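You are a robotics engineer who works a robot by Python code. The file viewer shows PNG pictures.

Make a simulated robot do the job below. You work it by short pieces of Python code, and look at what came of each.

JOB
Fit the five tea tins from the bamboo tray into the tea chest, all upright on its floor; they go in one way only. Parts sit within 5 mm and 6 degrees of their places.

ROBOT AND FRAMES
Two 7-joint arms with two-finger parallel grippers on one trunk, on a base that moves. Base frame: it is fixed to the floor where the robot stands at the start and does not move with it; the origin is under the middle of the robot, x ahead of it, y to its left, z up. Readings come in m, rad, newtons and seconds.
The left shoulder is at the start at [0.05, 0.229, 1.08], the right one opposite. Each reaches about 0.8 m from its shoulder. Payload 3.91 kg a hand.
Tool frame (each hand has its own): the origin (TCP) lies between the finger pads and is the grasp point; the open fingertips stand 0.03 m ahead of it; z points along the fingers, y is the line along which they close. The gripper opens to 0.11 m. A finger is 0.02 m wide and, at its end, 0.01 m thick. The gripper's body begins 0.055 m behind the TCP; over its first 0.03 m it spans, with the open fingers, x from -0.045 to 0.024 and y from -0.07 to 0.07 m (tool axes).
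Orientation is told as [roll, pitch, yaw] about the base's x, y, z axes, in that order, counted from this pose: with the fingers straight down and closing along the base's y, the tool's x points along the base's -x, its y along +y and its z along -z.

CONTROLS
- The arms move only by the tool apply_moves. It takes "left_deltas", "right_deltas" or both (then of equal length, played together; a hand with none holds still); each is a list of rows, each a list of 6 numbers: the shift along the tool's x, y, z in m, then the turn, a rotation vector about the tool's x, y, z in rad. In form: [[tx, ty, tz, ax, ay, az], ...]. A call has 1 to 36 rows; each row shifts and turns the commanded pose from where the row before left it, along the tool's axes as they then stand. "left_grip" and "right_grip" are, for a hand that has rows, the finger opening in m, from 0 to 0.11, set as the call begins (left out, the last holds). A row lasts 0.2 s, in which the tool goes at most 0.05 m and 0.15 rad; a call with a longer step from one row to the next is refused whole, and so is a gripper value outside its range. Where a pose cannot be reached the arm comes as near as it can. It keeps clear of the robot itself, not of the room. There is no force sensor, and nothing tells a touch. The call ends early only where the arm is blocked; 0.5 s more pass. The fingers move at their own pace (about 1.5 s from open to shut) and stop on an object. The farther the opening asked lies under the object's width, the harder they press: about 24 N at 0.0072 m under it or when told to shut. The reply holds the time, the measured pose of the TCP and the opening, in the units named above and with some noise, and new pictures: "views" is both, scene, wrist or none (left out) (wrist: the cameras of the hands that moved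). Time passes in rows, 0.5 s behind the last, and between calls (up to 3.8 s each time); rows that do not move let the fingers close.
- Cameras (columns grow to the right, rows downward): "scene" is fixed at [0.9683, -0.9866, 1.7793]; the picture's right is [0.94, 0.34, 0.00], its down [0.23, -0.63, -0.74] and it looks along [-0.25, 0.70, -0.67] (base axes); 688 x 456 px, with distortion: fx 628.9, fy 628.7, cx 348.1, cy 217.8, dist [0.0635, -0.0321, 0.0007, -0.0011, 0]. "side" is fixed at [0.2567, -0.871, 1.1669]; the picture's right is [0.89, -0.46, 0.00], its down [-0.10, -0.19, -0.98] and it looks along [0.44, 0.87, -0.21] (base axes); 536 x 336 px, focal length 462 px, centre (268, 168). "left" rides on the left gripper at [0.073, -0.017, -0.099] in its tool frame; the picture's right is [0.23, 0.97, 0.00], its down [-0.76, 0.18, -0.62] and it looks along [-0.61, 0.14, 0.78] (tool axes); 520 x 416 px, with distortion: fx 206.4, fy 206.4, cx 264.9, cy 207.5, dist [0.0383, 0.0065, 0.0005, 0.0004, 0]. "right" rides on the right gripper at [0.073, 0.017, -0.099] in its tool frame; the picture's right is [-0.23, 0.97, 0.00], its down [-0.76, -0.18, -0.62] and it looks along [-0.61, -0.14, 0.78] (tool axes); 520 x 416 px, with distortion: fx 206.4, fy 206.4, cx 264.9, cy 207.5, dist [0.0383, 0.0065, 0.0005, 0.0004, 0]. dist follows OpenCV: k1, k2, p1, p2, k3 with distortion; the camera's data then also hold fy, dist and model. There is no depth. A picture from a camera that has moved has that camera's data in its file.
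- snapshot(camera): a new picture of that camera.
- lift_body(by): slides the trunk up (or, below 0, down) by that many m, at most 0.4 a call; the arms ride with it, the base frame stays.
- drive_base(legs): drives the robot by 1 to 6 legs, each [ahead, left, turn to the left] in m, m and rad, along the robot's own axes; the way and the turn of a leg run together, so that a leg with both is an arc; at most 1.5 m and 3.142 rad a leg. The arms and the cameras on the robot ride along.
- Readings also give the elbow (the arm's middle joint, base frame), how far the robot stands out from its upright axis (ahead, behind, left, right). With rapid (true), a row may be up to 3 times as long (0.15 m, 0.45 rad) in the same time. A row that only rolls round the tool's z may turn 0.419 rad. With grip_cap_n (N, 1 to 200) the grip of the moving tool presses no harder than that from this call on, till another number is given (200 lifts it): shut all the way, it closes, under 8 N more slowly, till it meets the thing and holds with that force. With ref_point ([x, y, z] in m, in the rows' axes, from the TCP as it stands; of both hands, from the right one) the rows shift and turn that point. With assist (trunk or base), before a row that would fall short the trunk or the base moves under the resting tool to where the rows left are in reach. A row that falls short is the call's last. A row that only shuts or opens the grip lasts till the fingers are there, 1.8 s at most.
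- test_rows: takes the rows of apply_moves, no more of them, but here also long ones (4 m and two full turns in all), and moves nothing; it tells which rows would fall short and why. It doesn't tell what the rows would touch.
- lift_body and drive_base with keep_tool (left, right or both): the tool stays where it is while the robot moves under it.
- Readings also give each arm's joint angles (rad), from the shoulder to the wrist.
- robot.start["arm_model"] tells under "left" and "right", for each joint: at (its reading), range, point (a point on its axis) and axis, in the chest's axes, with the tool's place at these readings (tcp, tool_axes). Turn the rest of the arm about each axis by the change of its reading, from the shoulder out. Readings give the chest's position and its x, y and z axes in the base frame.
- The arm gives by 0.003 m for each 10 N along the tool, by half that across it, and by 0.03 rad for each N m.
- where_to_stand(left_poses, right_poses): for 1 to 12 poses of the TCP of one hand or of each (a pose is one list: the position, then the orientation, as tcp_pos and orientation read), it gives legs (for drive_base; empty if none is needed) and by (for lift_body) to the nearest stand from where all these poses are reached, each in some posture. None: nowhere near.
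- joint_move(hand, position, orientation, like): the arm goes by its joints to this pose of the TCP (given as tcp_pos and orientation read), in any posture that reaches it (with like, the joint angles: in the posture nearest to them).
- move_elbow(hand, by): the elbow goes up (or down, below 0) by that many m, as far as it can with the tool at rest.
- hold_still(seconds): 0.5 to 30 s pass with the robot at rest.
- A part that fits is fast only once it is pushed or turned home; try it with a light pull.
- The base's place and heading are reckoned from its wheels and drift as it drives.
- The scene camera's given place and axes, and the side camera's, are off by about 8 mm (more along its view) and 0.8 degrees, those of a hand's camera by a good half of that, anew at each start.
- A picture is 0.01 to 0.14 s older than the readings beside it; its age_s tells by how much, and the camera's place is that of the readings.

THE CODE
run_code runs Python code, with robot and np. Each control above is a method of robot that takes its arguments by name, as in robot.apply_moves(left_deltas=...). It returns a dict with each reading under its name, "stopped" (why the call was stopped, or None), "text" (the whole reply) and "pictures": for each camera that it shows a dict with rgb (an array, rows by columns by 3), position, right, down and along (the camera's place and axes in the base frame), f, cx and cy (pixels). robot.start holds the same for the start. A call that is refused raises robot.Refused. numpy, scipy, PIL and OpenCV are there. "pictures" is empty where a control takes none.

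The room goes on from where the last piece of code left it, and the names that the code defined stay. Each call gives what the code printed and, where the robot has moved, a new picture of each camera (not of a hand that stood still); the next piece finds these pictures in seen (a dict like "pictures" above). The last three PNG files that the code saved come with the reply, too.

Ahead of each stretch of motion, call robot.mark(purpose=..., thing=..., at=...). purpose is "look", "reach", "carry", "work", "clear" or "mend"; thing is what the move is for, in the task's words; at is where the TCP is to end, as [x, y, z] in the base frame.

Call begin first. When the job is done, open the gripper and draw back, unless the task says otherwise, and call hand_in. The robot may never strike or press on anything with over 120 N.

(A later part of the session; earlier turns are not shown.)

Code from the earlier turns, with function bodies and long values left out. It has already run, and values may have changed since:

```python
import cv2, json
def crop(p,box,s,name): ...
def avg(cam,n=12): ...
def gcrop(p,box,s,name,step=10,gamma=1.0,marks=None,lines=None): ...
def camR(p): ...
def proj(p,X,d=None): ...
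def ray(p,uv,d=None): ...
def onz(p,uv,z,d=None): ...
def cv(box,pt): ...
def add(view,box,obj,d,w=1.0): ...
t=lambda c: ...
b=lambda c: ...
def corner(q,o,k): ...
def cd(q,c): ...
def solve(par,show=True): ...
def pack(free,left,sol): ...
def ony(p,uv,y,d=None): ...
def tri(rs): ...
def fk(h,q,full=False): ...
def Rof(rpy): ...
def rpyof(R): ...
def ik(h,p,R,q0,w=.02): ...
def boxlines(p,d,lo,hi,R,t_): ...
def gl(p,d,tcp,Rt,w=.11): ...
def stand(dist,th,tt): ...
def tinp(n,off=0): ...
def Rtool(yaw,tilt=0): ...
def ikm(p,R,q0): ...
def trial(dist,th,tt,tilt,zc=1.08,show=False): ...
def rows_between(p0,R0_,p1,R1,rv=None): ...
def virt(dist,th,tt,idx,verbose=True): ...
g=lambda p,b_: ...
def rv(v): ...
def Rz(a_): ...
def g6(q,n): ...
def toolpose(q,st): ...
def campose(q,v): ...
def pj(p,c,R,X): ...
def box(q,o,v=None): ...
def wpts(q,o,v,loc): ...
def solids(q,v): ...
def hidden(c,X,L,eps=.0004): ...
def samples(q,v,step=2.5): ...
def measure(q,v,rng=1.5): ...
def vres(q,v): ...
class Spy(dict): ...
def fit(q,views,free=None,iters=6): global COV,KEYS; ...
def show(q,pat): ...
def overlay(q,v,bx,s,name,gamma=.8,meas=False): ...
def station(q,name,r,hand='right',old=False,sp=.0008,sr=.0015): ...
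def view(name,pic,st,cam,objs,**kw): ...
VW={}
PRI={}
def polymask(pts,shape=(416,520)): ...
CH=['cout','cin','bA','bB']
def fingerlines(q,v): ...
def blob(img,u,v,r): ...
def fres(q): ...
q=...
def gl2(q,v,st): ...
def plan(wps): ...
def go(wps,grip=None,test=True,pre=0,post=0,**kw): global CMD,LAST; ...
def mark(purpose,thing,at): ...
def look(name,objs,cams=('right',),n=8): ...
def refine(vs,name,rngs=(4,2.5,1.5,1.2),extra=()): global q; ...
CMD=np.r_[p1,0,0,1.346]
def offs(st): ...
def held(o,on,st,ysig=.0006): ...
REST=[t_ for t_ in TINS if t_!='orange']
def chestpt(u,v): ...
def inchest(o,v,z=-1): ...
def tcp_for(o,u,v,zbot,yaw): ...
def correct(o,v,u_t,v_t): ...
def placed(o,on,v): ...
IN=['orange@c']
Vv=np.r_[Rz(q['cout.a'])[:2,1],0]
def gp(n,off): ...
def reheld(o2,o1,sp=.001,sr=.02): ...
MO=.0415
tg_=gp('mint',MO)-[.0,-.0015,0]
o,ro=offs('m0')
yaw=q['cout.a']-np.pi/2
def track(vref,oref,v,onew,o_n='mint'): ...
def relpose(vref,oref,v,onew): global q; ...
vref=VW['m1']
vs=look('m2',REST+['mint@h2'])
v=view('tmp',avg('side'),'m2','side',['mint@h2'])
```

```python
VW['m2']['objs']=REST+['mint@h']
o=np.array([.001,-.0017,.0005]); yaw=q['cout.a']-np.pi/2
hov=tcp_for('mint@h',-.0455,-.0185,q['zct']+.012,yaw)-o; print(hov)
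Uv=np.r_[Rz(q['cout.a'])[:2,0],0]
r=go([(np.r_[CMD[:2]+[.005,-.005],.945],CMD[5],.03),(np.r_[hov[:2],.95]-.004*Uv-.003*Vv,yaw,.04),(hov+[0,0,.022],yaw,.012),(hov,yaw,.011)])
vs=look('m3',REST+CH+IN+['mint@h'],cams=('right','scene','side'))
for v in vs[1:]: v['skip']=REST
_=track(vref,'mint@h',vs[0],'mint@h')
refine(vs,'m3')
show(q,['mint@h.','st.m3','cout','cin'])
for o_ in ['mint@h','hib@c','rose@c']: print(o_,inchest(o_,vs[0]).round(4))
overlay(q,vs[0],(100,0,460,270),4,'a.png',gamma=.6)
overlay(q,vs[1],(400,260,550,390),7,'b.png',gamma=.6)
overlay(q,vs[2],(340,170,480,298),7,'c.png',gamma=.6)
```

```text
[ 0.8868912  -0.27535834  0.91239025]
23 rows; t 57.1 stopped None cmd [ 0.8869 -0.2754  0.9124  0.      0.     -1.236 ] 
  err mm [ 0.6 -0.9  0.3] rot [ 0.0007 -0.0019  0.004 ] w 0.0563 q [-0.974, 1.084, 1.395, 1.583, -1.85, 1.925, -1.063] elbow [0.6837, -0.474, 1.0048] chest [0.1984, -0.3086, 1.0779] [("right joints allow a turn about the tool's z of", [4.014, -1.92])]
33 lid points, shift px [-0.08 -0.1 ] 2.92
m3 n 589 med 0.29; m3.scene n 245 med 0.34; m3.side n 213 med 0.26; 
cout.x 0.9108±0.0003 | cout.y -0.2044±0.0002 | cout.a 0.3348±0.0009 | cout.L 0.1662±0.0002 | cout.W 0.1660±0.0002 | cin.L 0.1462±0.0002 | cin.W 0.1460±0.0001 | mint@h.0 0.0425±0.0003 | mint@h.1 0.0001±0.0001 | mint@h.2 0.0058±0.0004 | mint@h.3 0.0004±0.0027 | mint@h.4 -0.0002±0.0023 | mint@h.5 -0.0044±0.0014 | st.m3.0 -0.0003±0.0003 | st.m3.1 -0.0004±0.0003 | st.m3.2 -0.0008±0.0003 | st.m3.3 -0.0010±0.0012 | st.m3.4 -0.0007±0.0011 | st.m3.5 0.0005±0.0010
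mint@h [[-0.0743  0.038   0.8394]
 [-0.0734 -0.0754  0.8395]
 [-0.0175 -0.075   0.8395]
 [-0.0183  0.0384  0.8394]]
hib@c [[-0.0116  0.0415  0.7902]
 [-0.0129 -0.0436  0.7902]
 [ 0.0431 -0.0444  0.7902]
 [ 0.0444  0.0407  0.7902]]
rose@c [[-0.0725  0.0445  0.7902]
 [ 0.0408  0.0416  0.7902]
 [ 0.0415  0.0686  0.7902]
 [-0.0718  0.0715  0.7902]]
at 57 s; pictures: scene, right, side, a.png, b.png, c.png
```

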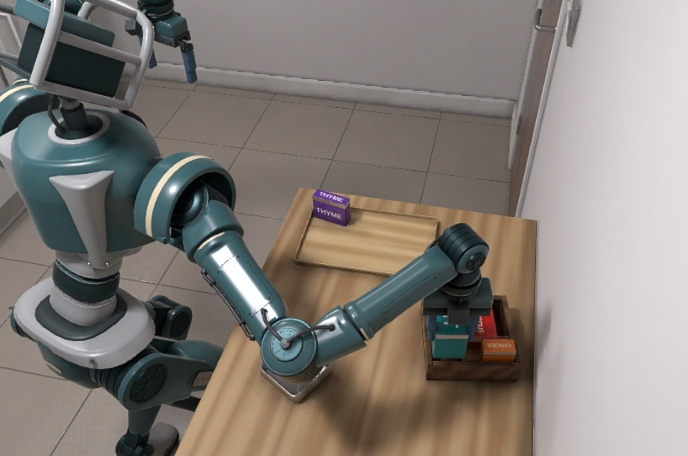

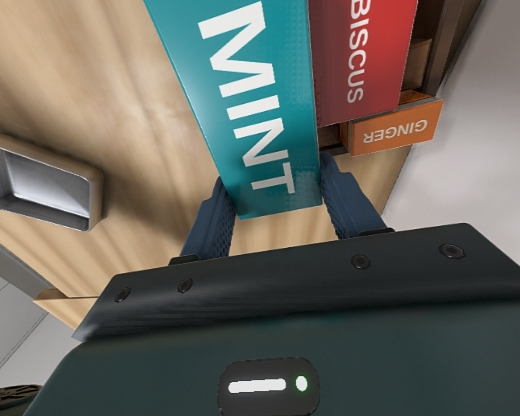

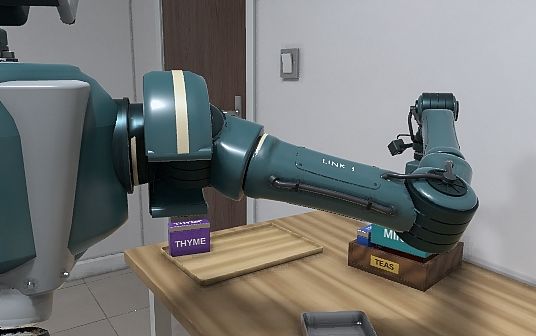

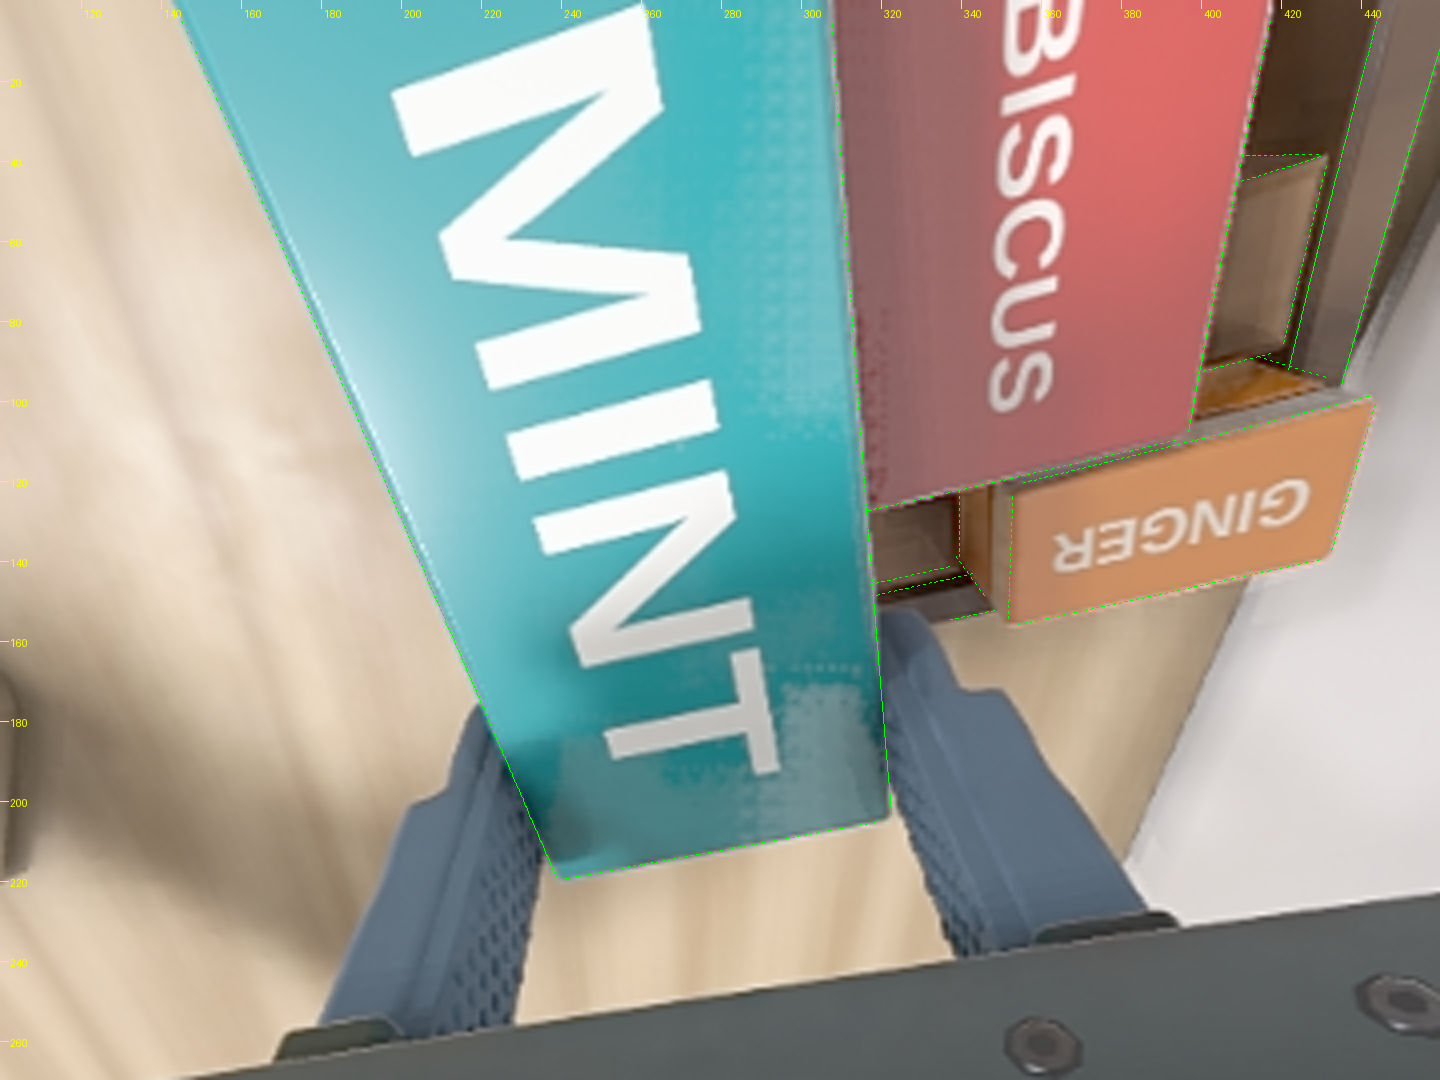

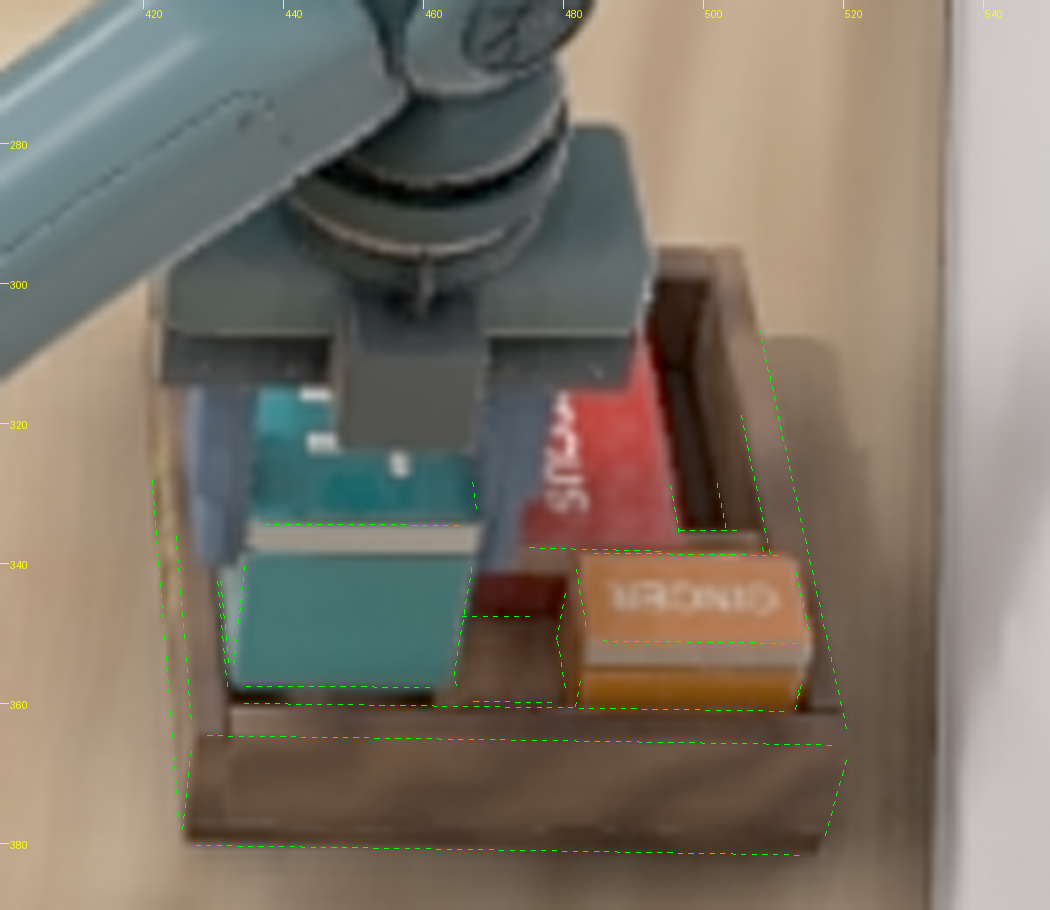

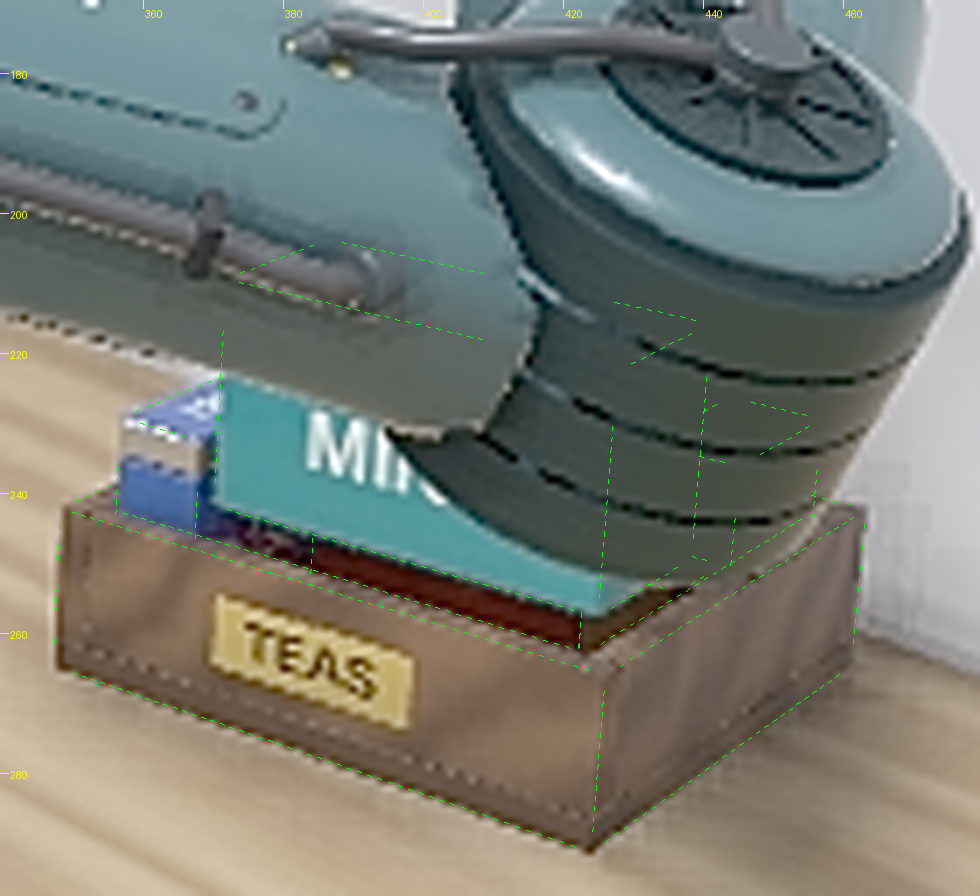

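```python
del VW['m3.side']
p,yaw,zb=correct('mint@h',vs[0],-.0435,-.0146)
r=go([(p-[0,0,.002],yaw,.003),(p+[0,0,q['zct']-.009-zb],yaw,.006)])
vs=look('m4',CH+IN+['mint@h'],cams=('right','scene'))
_=track(vref,'mint@h',vs[0],'mint@h')
refine(vs,'m4')
show(q,['mint@h.','st.m4']); print(inchest('mint@h',vs[0]).round(4))
overlay(q,vs[0],(100,0,460,270),3,'a.png',gamma=.6)
overlay(q,vs[1],(400,260,550,390),7,'b.png',gamma=.6)
```

```text
foot [-0.0459 -0.0185  0.8395] ang 0.0076 shift mm [0.6 4.4 0. ]
7 rows; t 59.0 stopped None cmd [ 0.8875 -0.271   0.8927  0.      0.     -1.2436] 
  err mm [ 1.5 -3.3  0. ] rot [-0.0038  0.0019  0.0006] w 0.0563 q [-0.97, 1.075, 1.333, 1.581, -1.854, 1.869, -1.047] elbow [0.6826, -0.4777, 1.0023] chest [0.1983, -0.3086, 1.078] [("right joints allow a turn about the tool's z of", [4.014, -1.92])]
33 lid points, shift px [-0.06 -0.11] 2.07
m4 n 651 med 0.24; m4.scene n 220 med 0.33; 
mint@h.0 0.0426±0.0002 | mint@h.1 0.0001±0.0001 | mint@h.2 0.0057±0.0004 | mint@h.3 -0.0013±0.0025 | mint@h.4 0.0011±0.0023 | mint@h.5 -0.0042±0.0013 | st.m4.0 -0.0002±0.0003 | st.m4.1 0.0008±0.0003 | st.m4.2 0.0002±0.0003 | st.m4.3 -0.0000±0.0012 | st.m4.4 -0.0012±0.0012 | st.m4.5 0.0015±0.0010
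[[-0.0718  0.0424  0.8203]
 [-0.0719 -0.071   0.8204]
 [-0.0159 -0.071   0.8204]
 [-0.0158  0.0423  0.8203]]
at 59 s; pictures: scene, right, side, a.png, b.png
```

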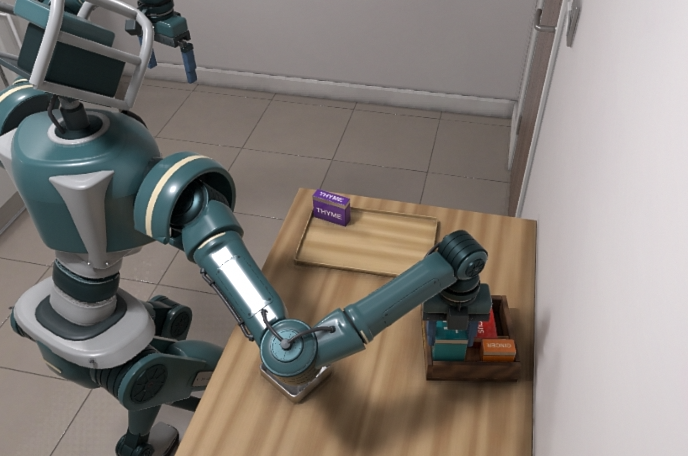

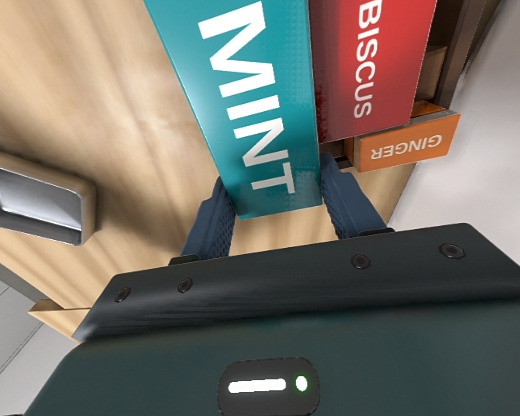

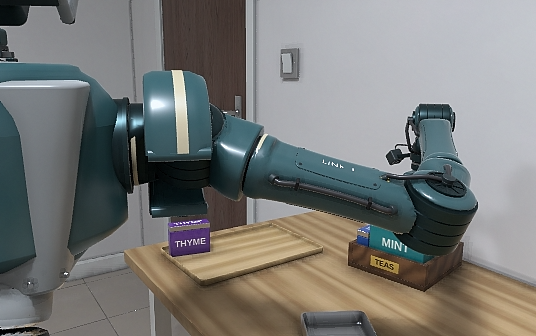

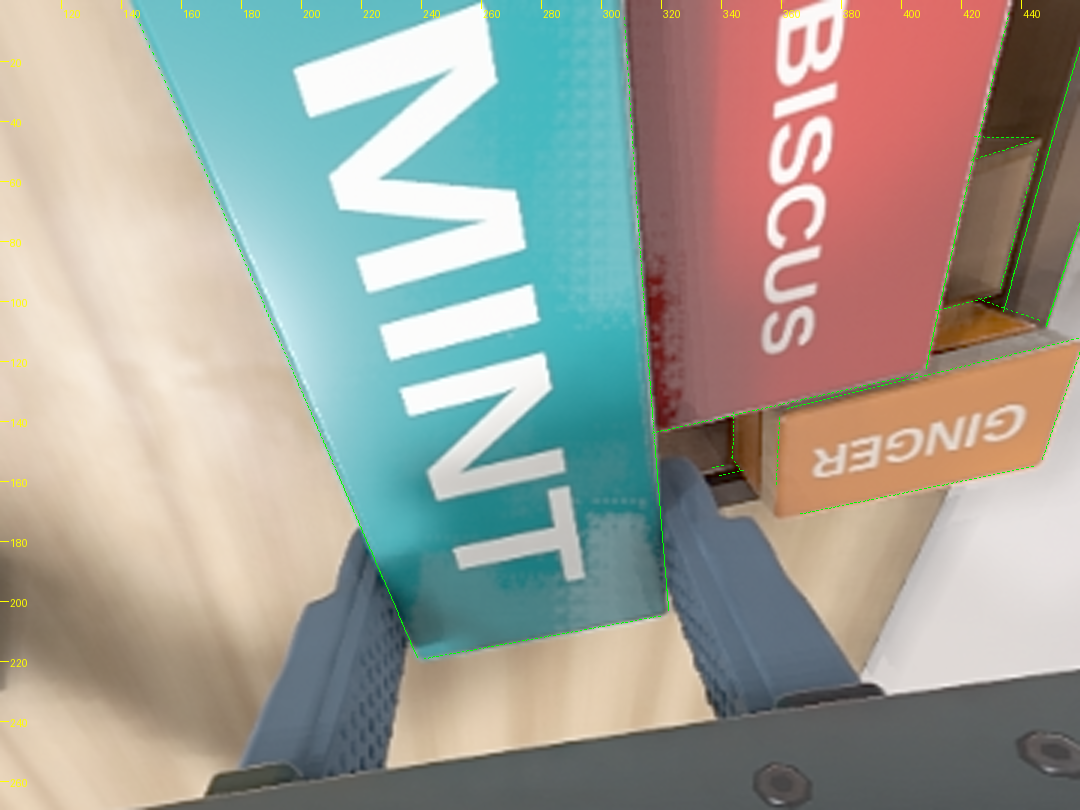

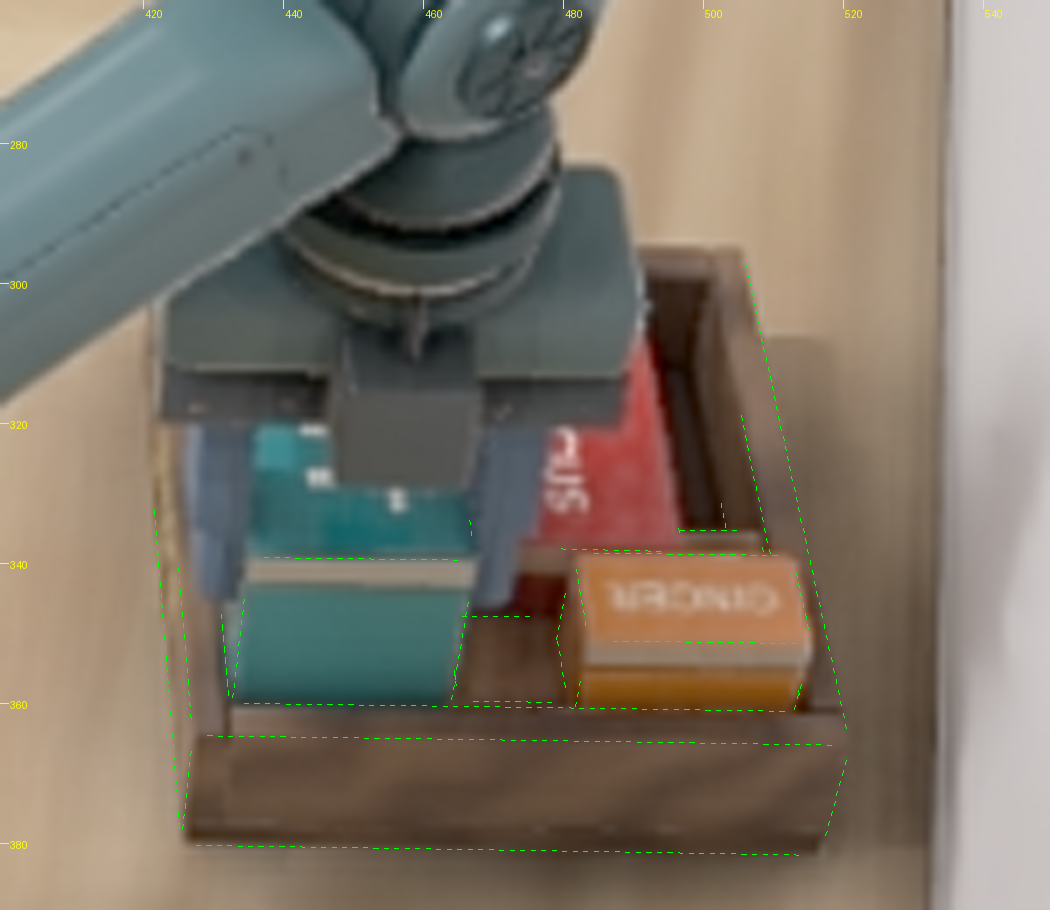

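```python
p,yaw,zb=correct('mint@h',vs[0],-.0436,-.0148)
r=go([(p+[0,0,q['zcf']-.0003-zb],CMD[5],.008)])
vs=look('m5',CH+IN+['mint@h'],cams=('right','scene'))
_=track(vref,'mint@h',vs[0],'mint@h')
refine(vs,'m5')
show(q,['mint@h.','st.m5']); print(inchest('mint@h',vs[0]).round(4))
overlay(q,vs[0],(100,0,500,270),3,'a.png',gamma=.6)
overlay(q,vs[1],(400,260,550,390),7,'b.png',gamma=.6)
```

```text
foot [-0.0439 -0.0143  0.8204] ang -0.0009 shift mm [ 0.4 -0.3  0. ]
6 rows; t 60.3 stopped None cmd [ 0.888  -0.2713  0.8622  0.      0.     -1.2436] 
  err mm [ 0.1 -0.9  1.4] rot [ 0.0016 -0.0016  0.0006] w 0.0563 q [-0.965, 1.051, 1.253, 1.576, -1.864, 1.785, -1.052] elbow [0.6826, -0.4807, 0.9942] chest [0.1983, -0.3087, 1.078] [("right joints allow a turn about the tool's z of", [4.014, -1.92])]
33 lid points, shift px [-0.09 -0.12] 3.63
m5 n 820 med 0.21; m5.scene n 174 med 0.37; 
mint@h.0 0.0426±0.0002 | mint@h.1 0.0001±0.0001 | mint@h.2 0.0056±0.0004 | mint@h.3 -0.0008±0.0024 | mint@h.4 0.0018±0.0021 | mint@h.5 -0.0041±0.0012 | st.m5.0 0.0003±0.0003 | st.m5.1 -0.0004±0.0003 | st.m5.2 -0.0005±0.0002 | st.m5.3 0.0001±0.0012 | st.m5.4 -0.0009±0.0009 | st.m5.5 0.0003±0.0010
[[-0.0708  0.0423  0.7909]
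 [-0.0712 -0.0711  0.7906]
 [-0.0152 -0.0712  0.7907]
 [-0.0148  0.0422  0.791 ]]
at 60 s; pictures: scene, right, side, a.png, b.png
```

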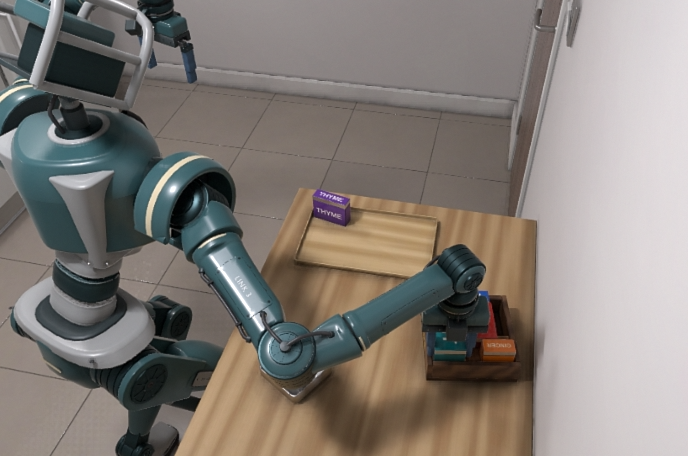

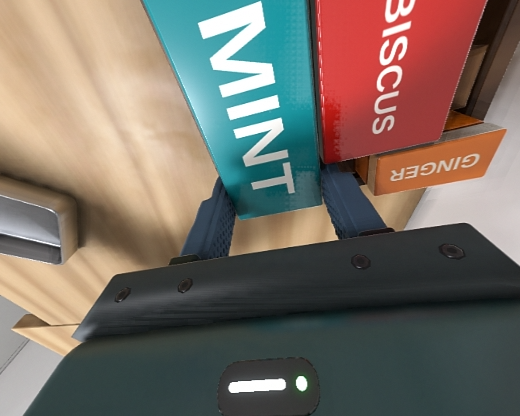

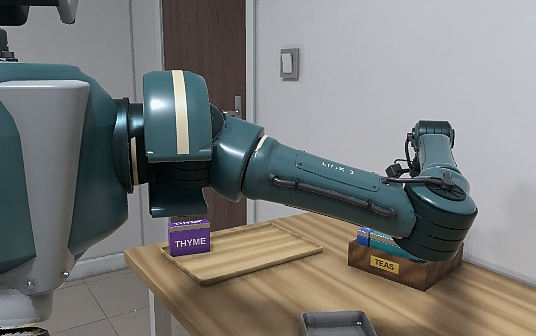

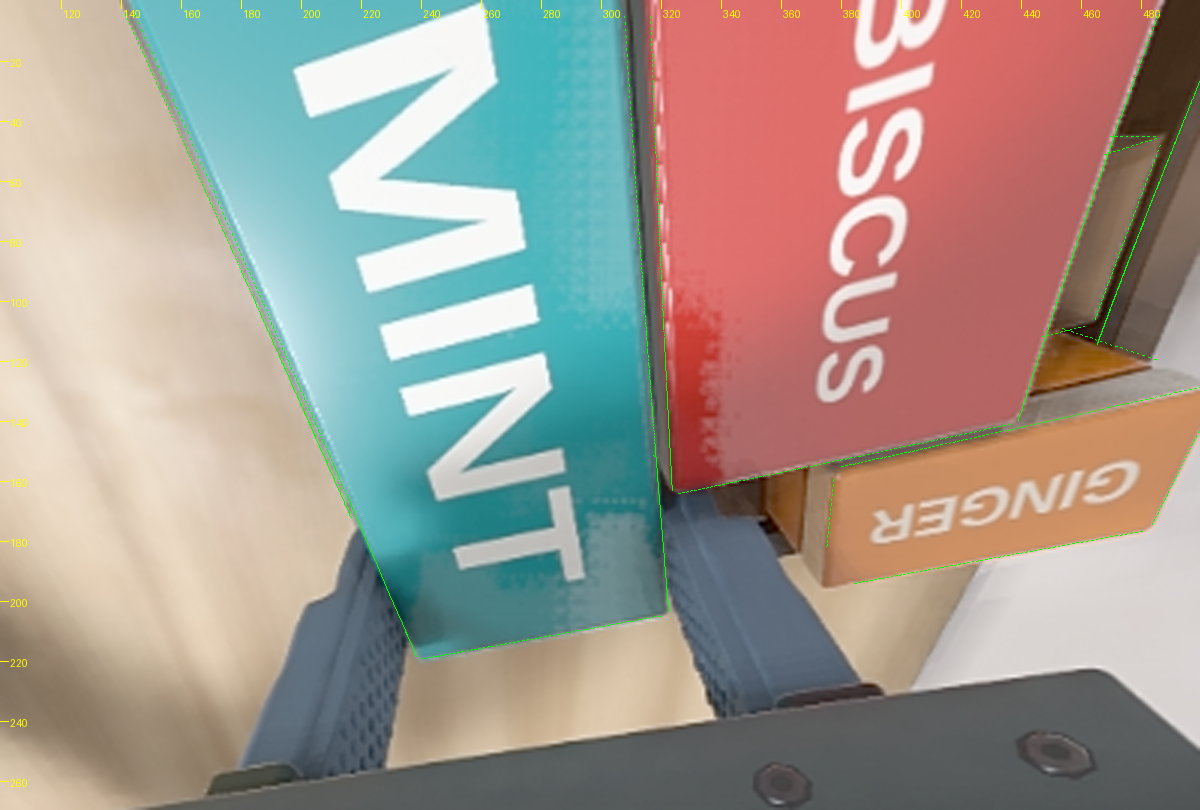

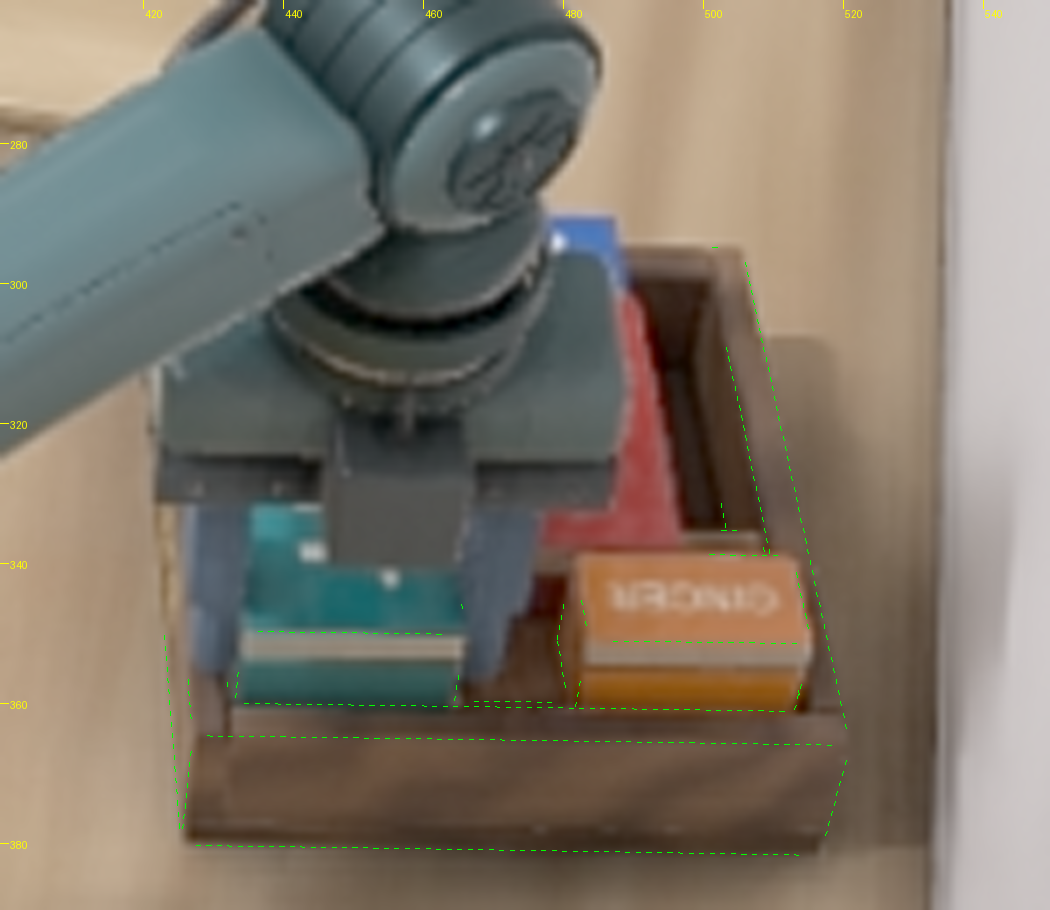

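```python
placed('mint@c','mint@h',vs[0]); IN.append('mint@c')
mark('clear','mint tin',CMD[:3]+[0,0,.05])
r=go([],grip=.066,post=1)
r=go([(CMD[:3]+[0,0,.05]-.001*Vv,CMD[5],.025)])
tg_=gp('thyme',0)-[.0,-.002,0]; yaw=q['thyme.a']-np.pi/2
mark('reach','thyme tin',tg_)
r=go([(CMD[:3]+[-.025,.023,.015],CMD[5],.045),(tg_+[.02,-.018,.062],yaw,.045),(tg_+[0,0,.05],yaw,.02)],grip=.102)
vs=look('t0',REST+CH+IN); vs[0]['skip']=CH+IN; refine(vs,'t0')
# fresh instances of the chest's tins, in case the mint tin nudged them
for n in('rose','hib','orange'):
    for k in('.x','.y','.a'): q[n+'@d'+k]=q[n+'@c'+k]; PRI[n+'@d'+k]=(q[n+'@c'+k],.0015 if k!='.a' else .02)
IN=['orange@d','hib@d','rose@d','mint@c']
v=view('t0.scene',avg('scene'),'t0','scene',CH+IN); v2=view('t0.side',avg('side'),'t0','side',CH+IN); refine([v,v2],'none',rngs=(1.5,1.2))
show(q,['thyme','st.t0'])
for o_ in IN: print(o_,inchest(o_,v)[:,:2].round(4).tolist())
overlay(q,vs[0],(60,0,460,280),3,'a.png')
overlay(q,v,(410,280,540,390),8,'b.png',gamma=.6)
overlay(q,v2,(340,200,480,298),8,'c.png',gamma=.6)
```

```text
1 rows; t 60.9 stopped None cmd [ 0.888  -0.2713  0.8622  0.      0.     -1.2436] 
  err mm [ 0.3 -1.   1.3] rot [ 0.0025 -0.0013  0.0006] w 0.0663 q [-0.963, 1.051, 1.253, 1.574, -1.864, 1.785, -1.054] elbow [0.6826, -0.4807, 0.9942] chest [0.1983, -0.3086, 1.078] [("right joints allow a turn about the tool's z of", [4.014, -1.92])]
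5 rows; t 62.4 stopped None cmd [ 0.8883 -0.2723  0.9122  0.      0.     -1.2436] 
  err mm [ 1.3 -1.2  1.4] rot [ 0.0016 -0.0016  0.0006] w 0.0663 q [-0.965, 1.093, 1.388, 1.573, -1.852, 1.925, -1.056] elbow [0.6852, -0.4709, 1.004] chest [0.1983, -0.3087, 1.078] [("right joints allow a turn about the tool's z of", [4.014, -1.92])]
15 rows; t 65.7 stopped None cmd [ 0.5318  0.0464  0.9111  0.      0.     -1.6607] 
  err mm [1.4 0.5 1.6] rot [ 0.0002  0.002  -0.0013] w 0.1022 q [-0.908, 2.283, 0.81, 1.962, -1.253, 1.218, 0.749] elbow [0.6877, -0.191, 1.202] chest [0.1982, -0.3084, 1.0802] [("right joints allow a turn about the tool's z of", [2.443, -3.665])]
t0 n 122 med 0.68; 
t0.scene n 466 med 0.29; t0.side n 293 med 0.41; 
thyme.x 0.5319±0.0003 | thyme.y 0.0443±0.0003 | thyme.a -0.0899±0.0013 | thyme.L 0.0847±0.0001 | thyme.W 0.0268±0.0001 | st.t0.0 -0.0004±0.0003 | st.t0.1 0.0006±0.0004 | st.t0.2 0.0011±0.0003 | st.t0.3 -0.0026±0.0014 | st.t0.4 -0.0005±0.0014 | st.t0.5 0.0001±0.0014
orange@d [[0.071, -0.0722], [0.0709, -0.045], [0.0153, -0.0453], [0.0154, -0.0725]]
hib@d [[-0.0119, 0.0419], [-0.0127, -0.0431], [0.0434, -0.0437], [0.0442, 0.0414]]
rose@d [[-0.072, 0.0448], [0.0413, 0.0422], [0.0419, 0.0692], [-0.0714, 0.0718]]
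mint@c [[-0.0713, 0.0415], [-0.0717, -0.0719], [-0.0158, -0.0721], [-0.0153, 0.0413]]
at 66 s; pictures: scene, right, side, a.png, b.png, c.png
```

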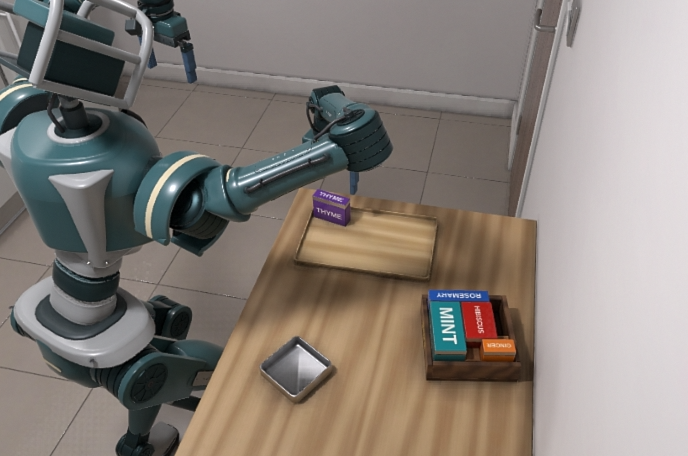

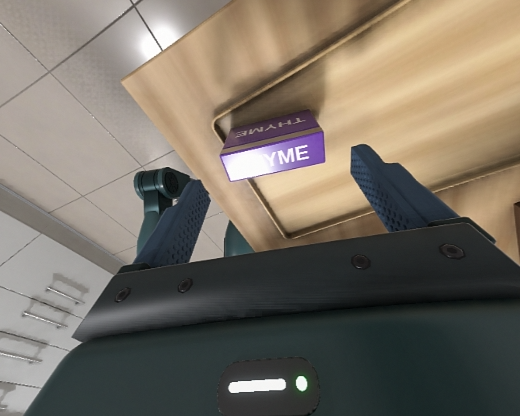

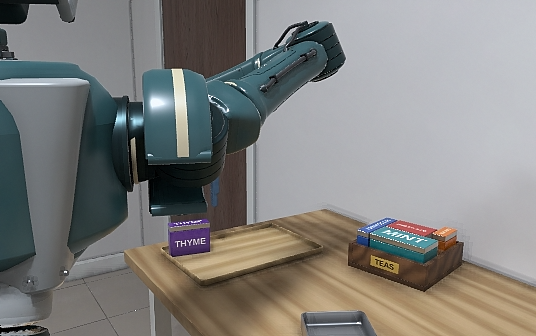

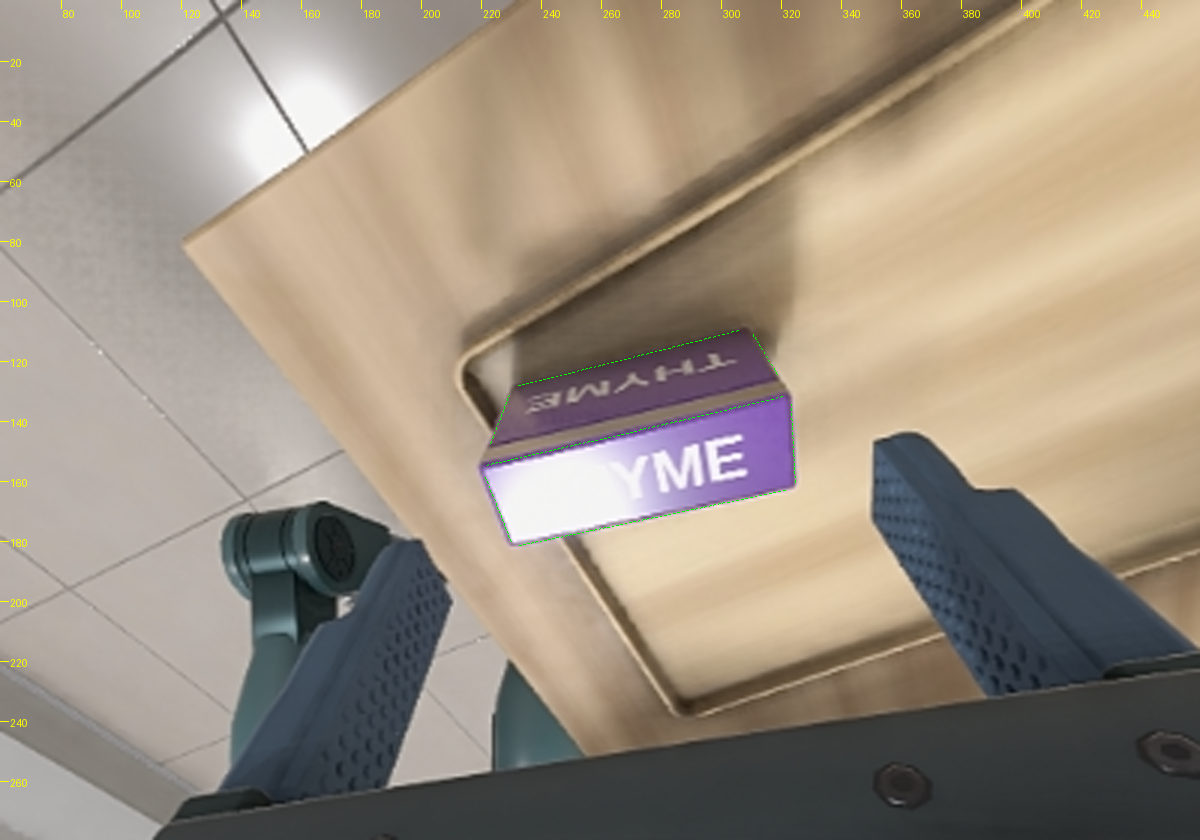

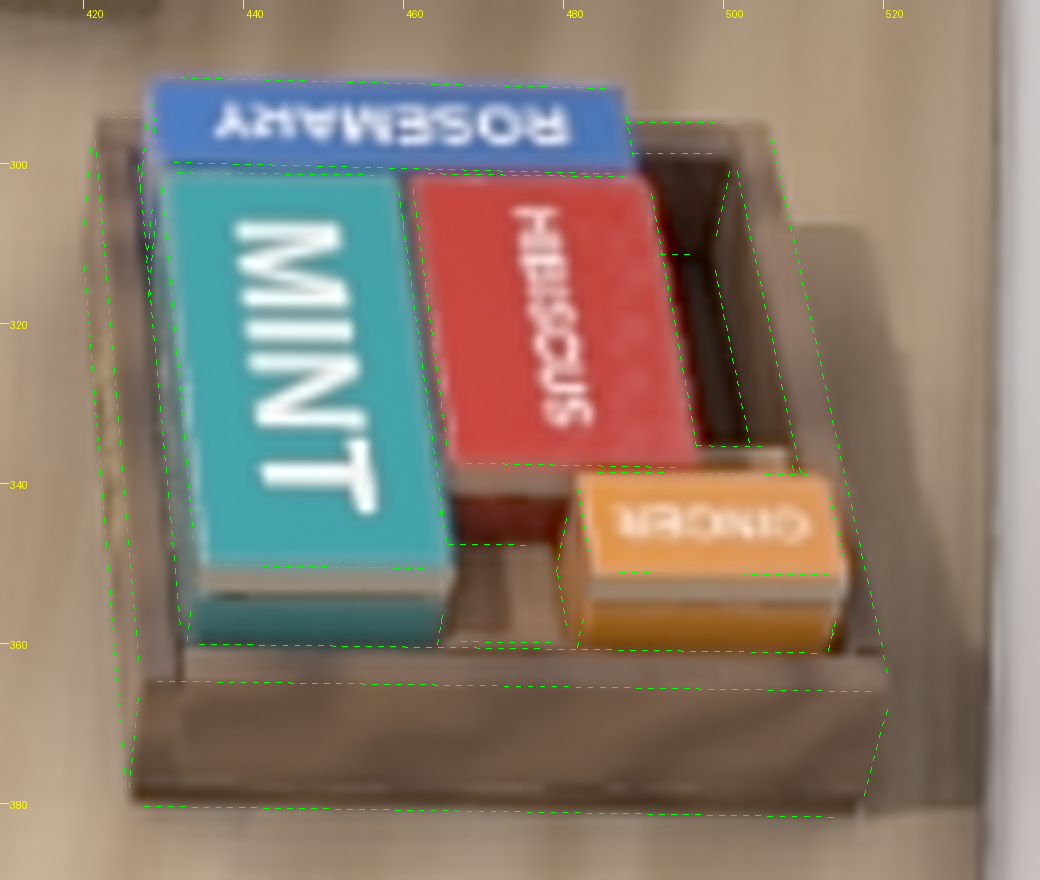

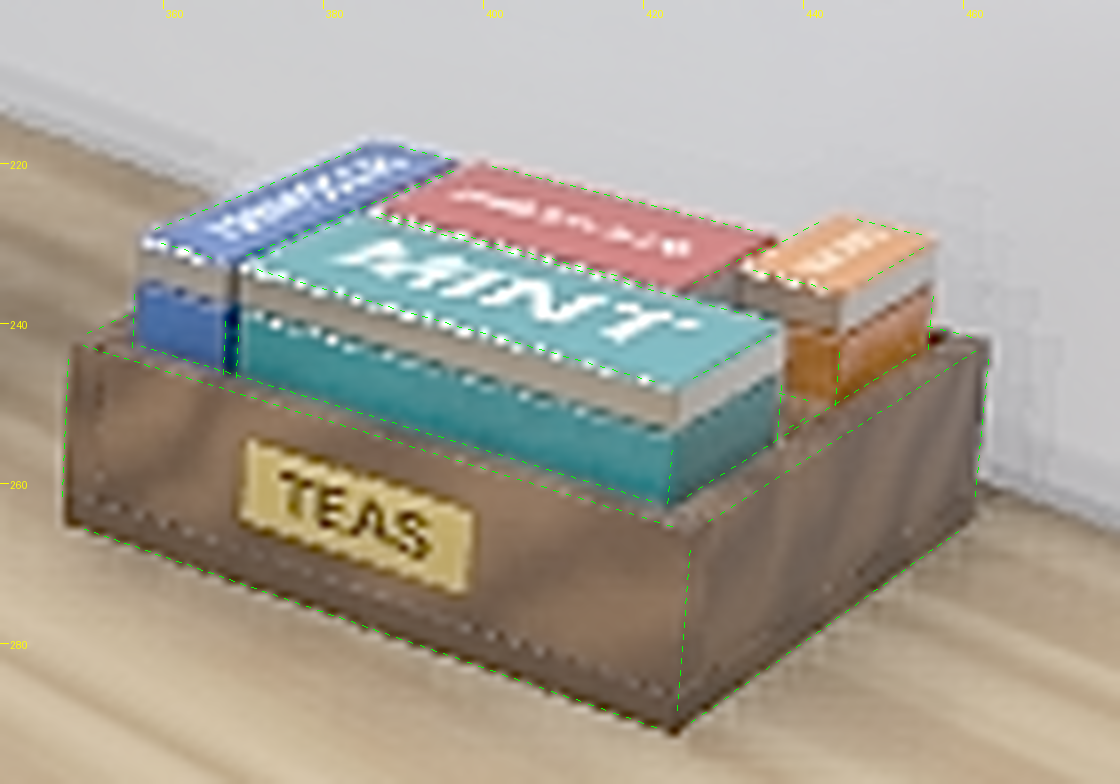

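```python
o,ro=offs('t0'); print(o,ro)
r=go([(gp('thyme',0)-o*[1,1,.5],q['thyme.a']-np.pi/2-ro[2],.018)])
r=go([],grip=0.,post=1)
REST.remove('thyme')
vs=look('t1',['thyme@h']); held('thyme@h','thyme','t1'); PRI['thyme@h.4']=(q['thyme@h.4'],.004); refine(vs,'t1',extra=['thyme@h'])
show(q,['thyme','st.t1'])
overlay(q,vs[0],(140,60,420,270),4,'a.png')
```

```text
[0.00053585 0.00138012 0.00313477] [-0.00127989  0.00055161 -0.00015573]
5 rows; t 67.1 stopped None cmd [ 0.5314  0.0429  0.8595  0.      0.     -1.6606] 
  err mm [ 1.7 -1.1  1.5] rot [ 0.0002  0.002  -0.0014] w 0.1022 q [-0.997, 2.299, 0.745, 1.977, -1.349, 1.094, 0.789] elbow [0.6878, -0.1793, 1.1864] chest [0.1984, -0.3085, 1.0802] [("right joints allow a turn about the tool's z of", [2.269, -3.84])]
1 rows; t 68.2 stopped None cmd [ 0.5314  0.0429  0.8595  0.      0.     -1.6606] 
  err mm [ 1.7 -1.2  1.5] rot [ 0.0002  0.002  -0.0014] w 0.0851 q [-0.997, 2.299, 0.745, 1.979, -1.349, 1.094, 0.789] elbow [0.6878, -0.1793, 1.1864] chest [0.1984, -0.3084, 1.0802] [("right joints allow a turn about the tool's z of", [2.269, -3.84])]
in hand [ 0.0024 -0.0015  0.011 ] [-0.002  -0.0017 -0.    ]
t1 n 190 med 0.22; 
thyme.x 0.5319±0.0003 | thyme.y 0.0443±0.0003 | thyme.a -0.0899±0.0012 | thyme.L 0.0846±0.0001 | thyme.W 0.0268±0.0001 | st.t1.0 0.0000±0.0008 | st.t1.1 0.0000±0.0008 | st.t1.2 0.0000±0.0008 | st.t1.3 0.0000±0.0015 | st.t1.4 -0.0000±0.0015 | st.t1.5 0.0000±0.0015 | thyme@h.0 0.0016±0.0002 | thyme@h.1 -0.0000±0.0001 | thyme@h.2 0.0124±0.0004 | thyme@h.3 -0.0034±0.0027 | thyme@h.4 -0.0013±0.0022 | thyme@h.5 0.0021±0.0023
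at 68 s; pictures: scene, right, side, a.png
```

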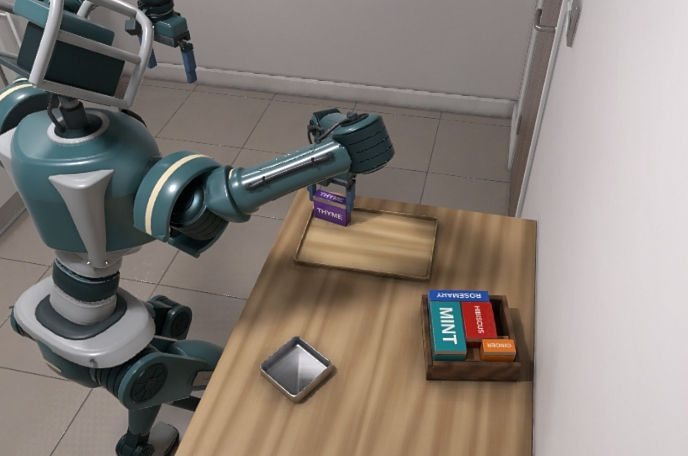

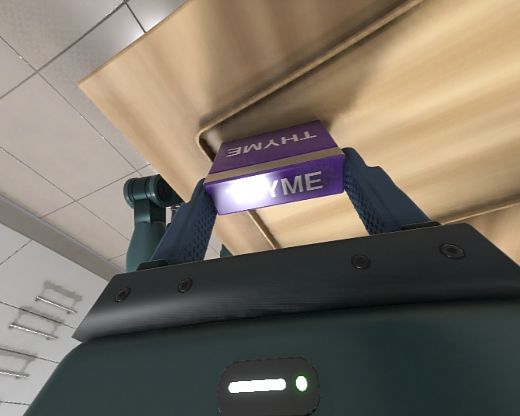

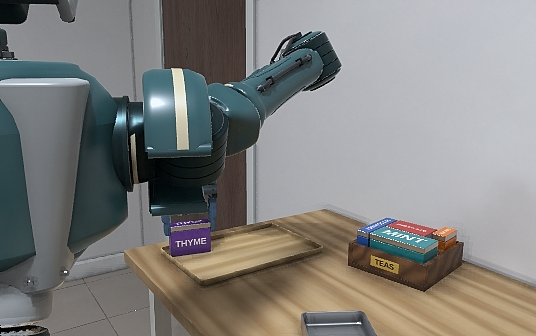

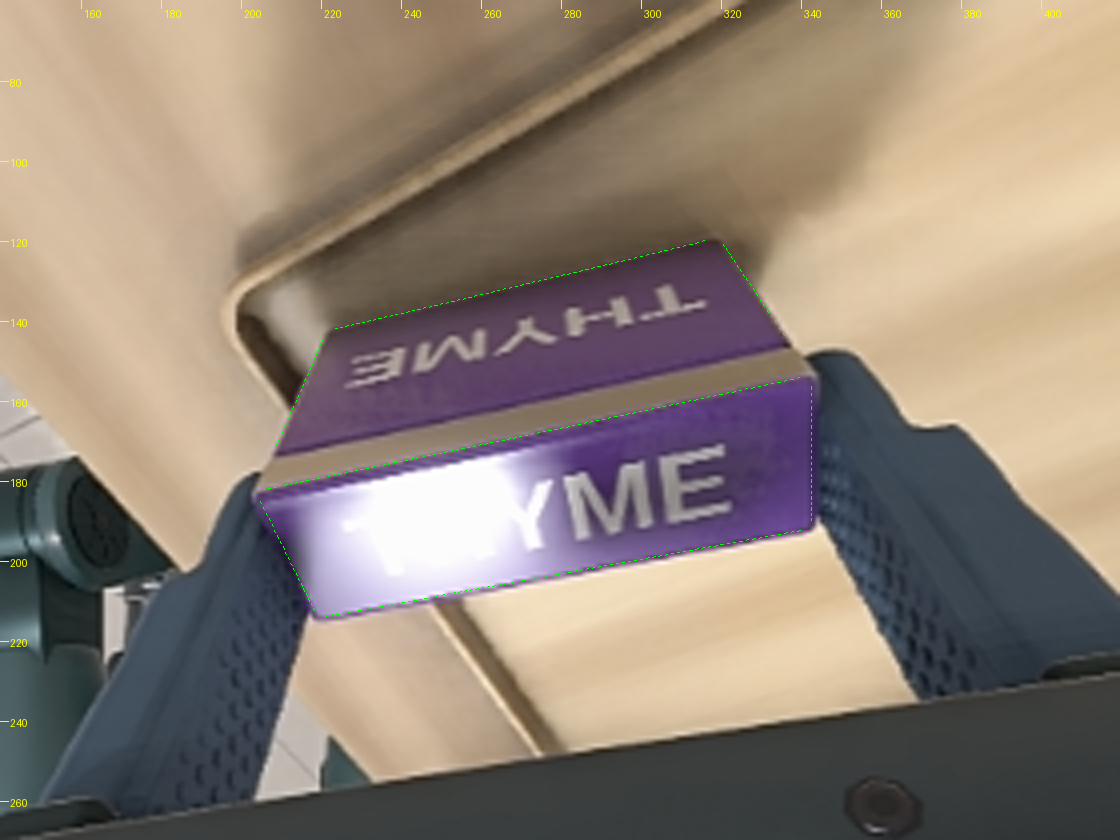

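```python
o=np.array([.001,-.0012,.0003]); yaw=q['cout.a']
hov=tcp_for('thyme@h',.0625,.029,q['zct']+.012,yaw)-o; print(hov)
mark('carry','thyme tin',tcp_for('thyme@h',.0587,.029,q['zcf'],yaw))
r=go([(np.r_[CMD[:2],.92],CMD[5],.03),(np.r_[hov[:2]+[-.14,.07],.958],yaw-.65,.045),(np.r_[hov[:2],.956]+.001*Uv,yaw,.04),(hov+[0,0,.022],yaw,.015),(hov,yaw,.011)])
reheld('thyme@h2','thyme@h',sp=.0007,sr=.006)
vs=look('t2',CH+IN+['thyme@h2'],cams=('right','scene','side'))
refine(vs,'t2',extra=['thyme@h2'])
show(q,['thyme@','st.t2','cout','cin','bA'])
for o_ in ['thyme@h2','hib@d','rose@d']: print(o_,inchest(o_,vs[0]).round(4))
overlay(q,vs[0],(100,0,460,270),4,'a.png',gamma=.6)
overlay(q,vs[1],(400,240,550,390),7,'b.png',gamma=.6)
overlay(q,vs[2],(340,170,480,298),7,'c.png',gamma=.6)
```

```text
[ 0.96076825 -0.15483697  0.91926892]
23 rows; t 73.1 stopped None cmd [ 0.9608 -0.1548  0.9193  0.      0.      0.3347] 
  err mm [ 0.6 -1.6  0.8] rot [-0.0019  0.0025 -0.0007] w 0.0851 q [-0.539, 1.602, 0.602, 1.009, -1.58, 1.639, -2.676] elbow [0.7381, -0.3581, 1.0907] chest [0.1985, -0.3084, 1.0797] [("right joints allow a turn about the tool's z of", [5.585, -0.175])]
t2 n 986 med 0.27; t2.scene n 436 med 0.38; t2.side n 353 med 0.41; 
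cout.x 0.9108±0.0002 | cout.y -0.2045±0.0002 | cout.a 0.3346±0.0008 | cout.L 0.1662±0.0002 | cout.W 0.1660±0.0001 | cin.L 0.1460±0.0001 | cin.W 0.1460±0.0001 | bA.L 0.0278±0.0001 | bA.W 0.0281±0.0001 | bA.u 0.0579±0.0001 | bA.v -0.0292±0.0001 | thyme@h.0 0.0016±0.0002 | thyme@h.1 -0.0000±0.0001 | thyme@h.2 0.0125±0.0004 | thyme@h.3 -0.0035±0.0027 | thyme@h.4 -0.0015±0.0021 | thyme@h.5 0.0022±0.0023 | thyme@h2.0 0.0017±0.0002 | thyme@h2.1 0.0001±0.0001 | thyme@h2.2 0.0118±0.0004 | thyme@h2.3 -0.0003±0.0026 | thyme@h2.4 0.0090±0.0022 | thyme@h2.5 0.0020±0.0021 | st.t2.0 0.0005±0.0002 | st.t2.1 0.0001±0.0002 | st.t2.2 -0.0003±0.0002 | st.t2.3 0.0021±0.0010 | st.t2.4 0.0005±0.0010 | st.t2.5 0.0011±0.0008
thyme@h2 [[ 0.0755 -0.0134  0.8408]
 [ 0.0756  0.0712  0.8408]
 [ 0.0487  0.0712  0.8412]
 [ 0.0487 -0.0133  0.8411]]
hib@d [[-0.0124  0.0415  0.7902]
 [-0.0125 -0.0437  0.7902]
 [ 0.0436 -0.0437  0.7902]
 [ 0.0437  0.0415  0.7902]]
rose@d [[-0.072   0.0445  0.7902]
 [ 0.0413  0.043   0.7902]
 [ 0.0416  0.07    0.7902]
 [-0.0717  0.0716  0.7902]]
at 73 s; pictures: scene, right, side, a.png, b.png, c.png
```

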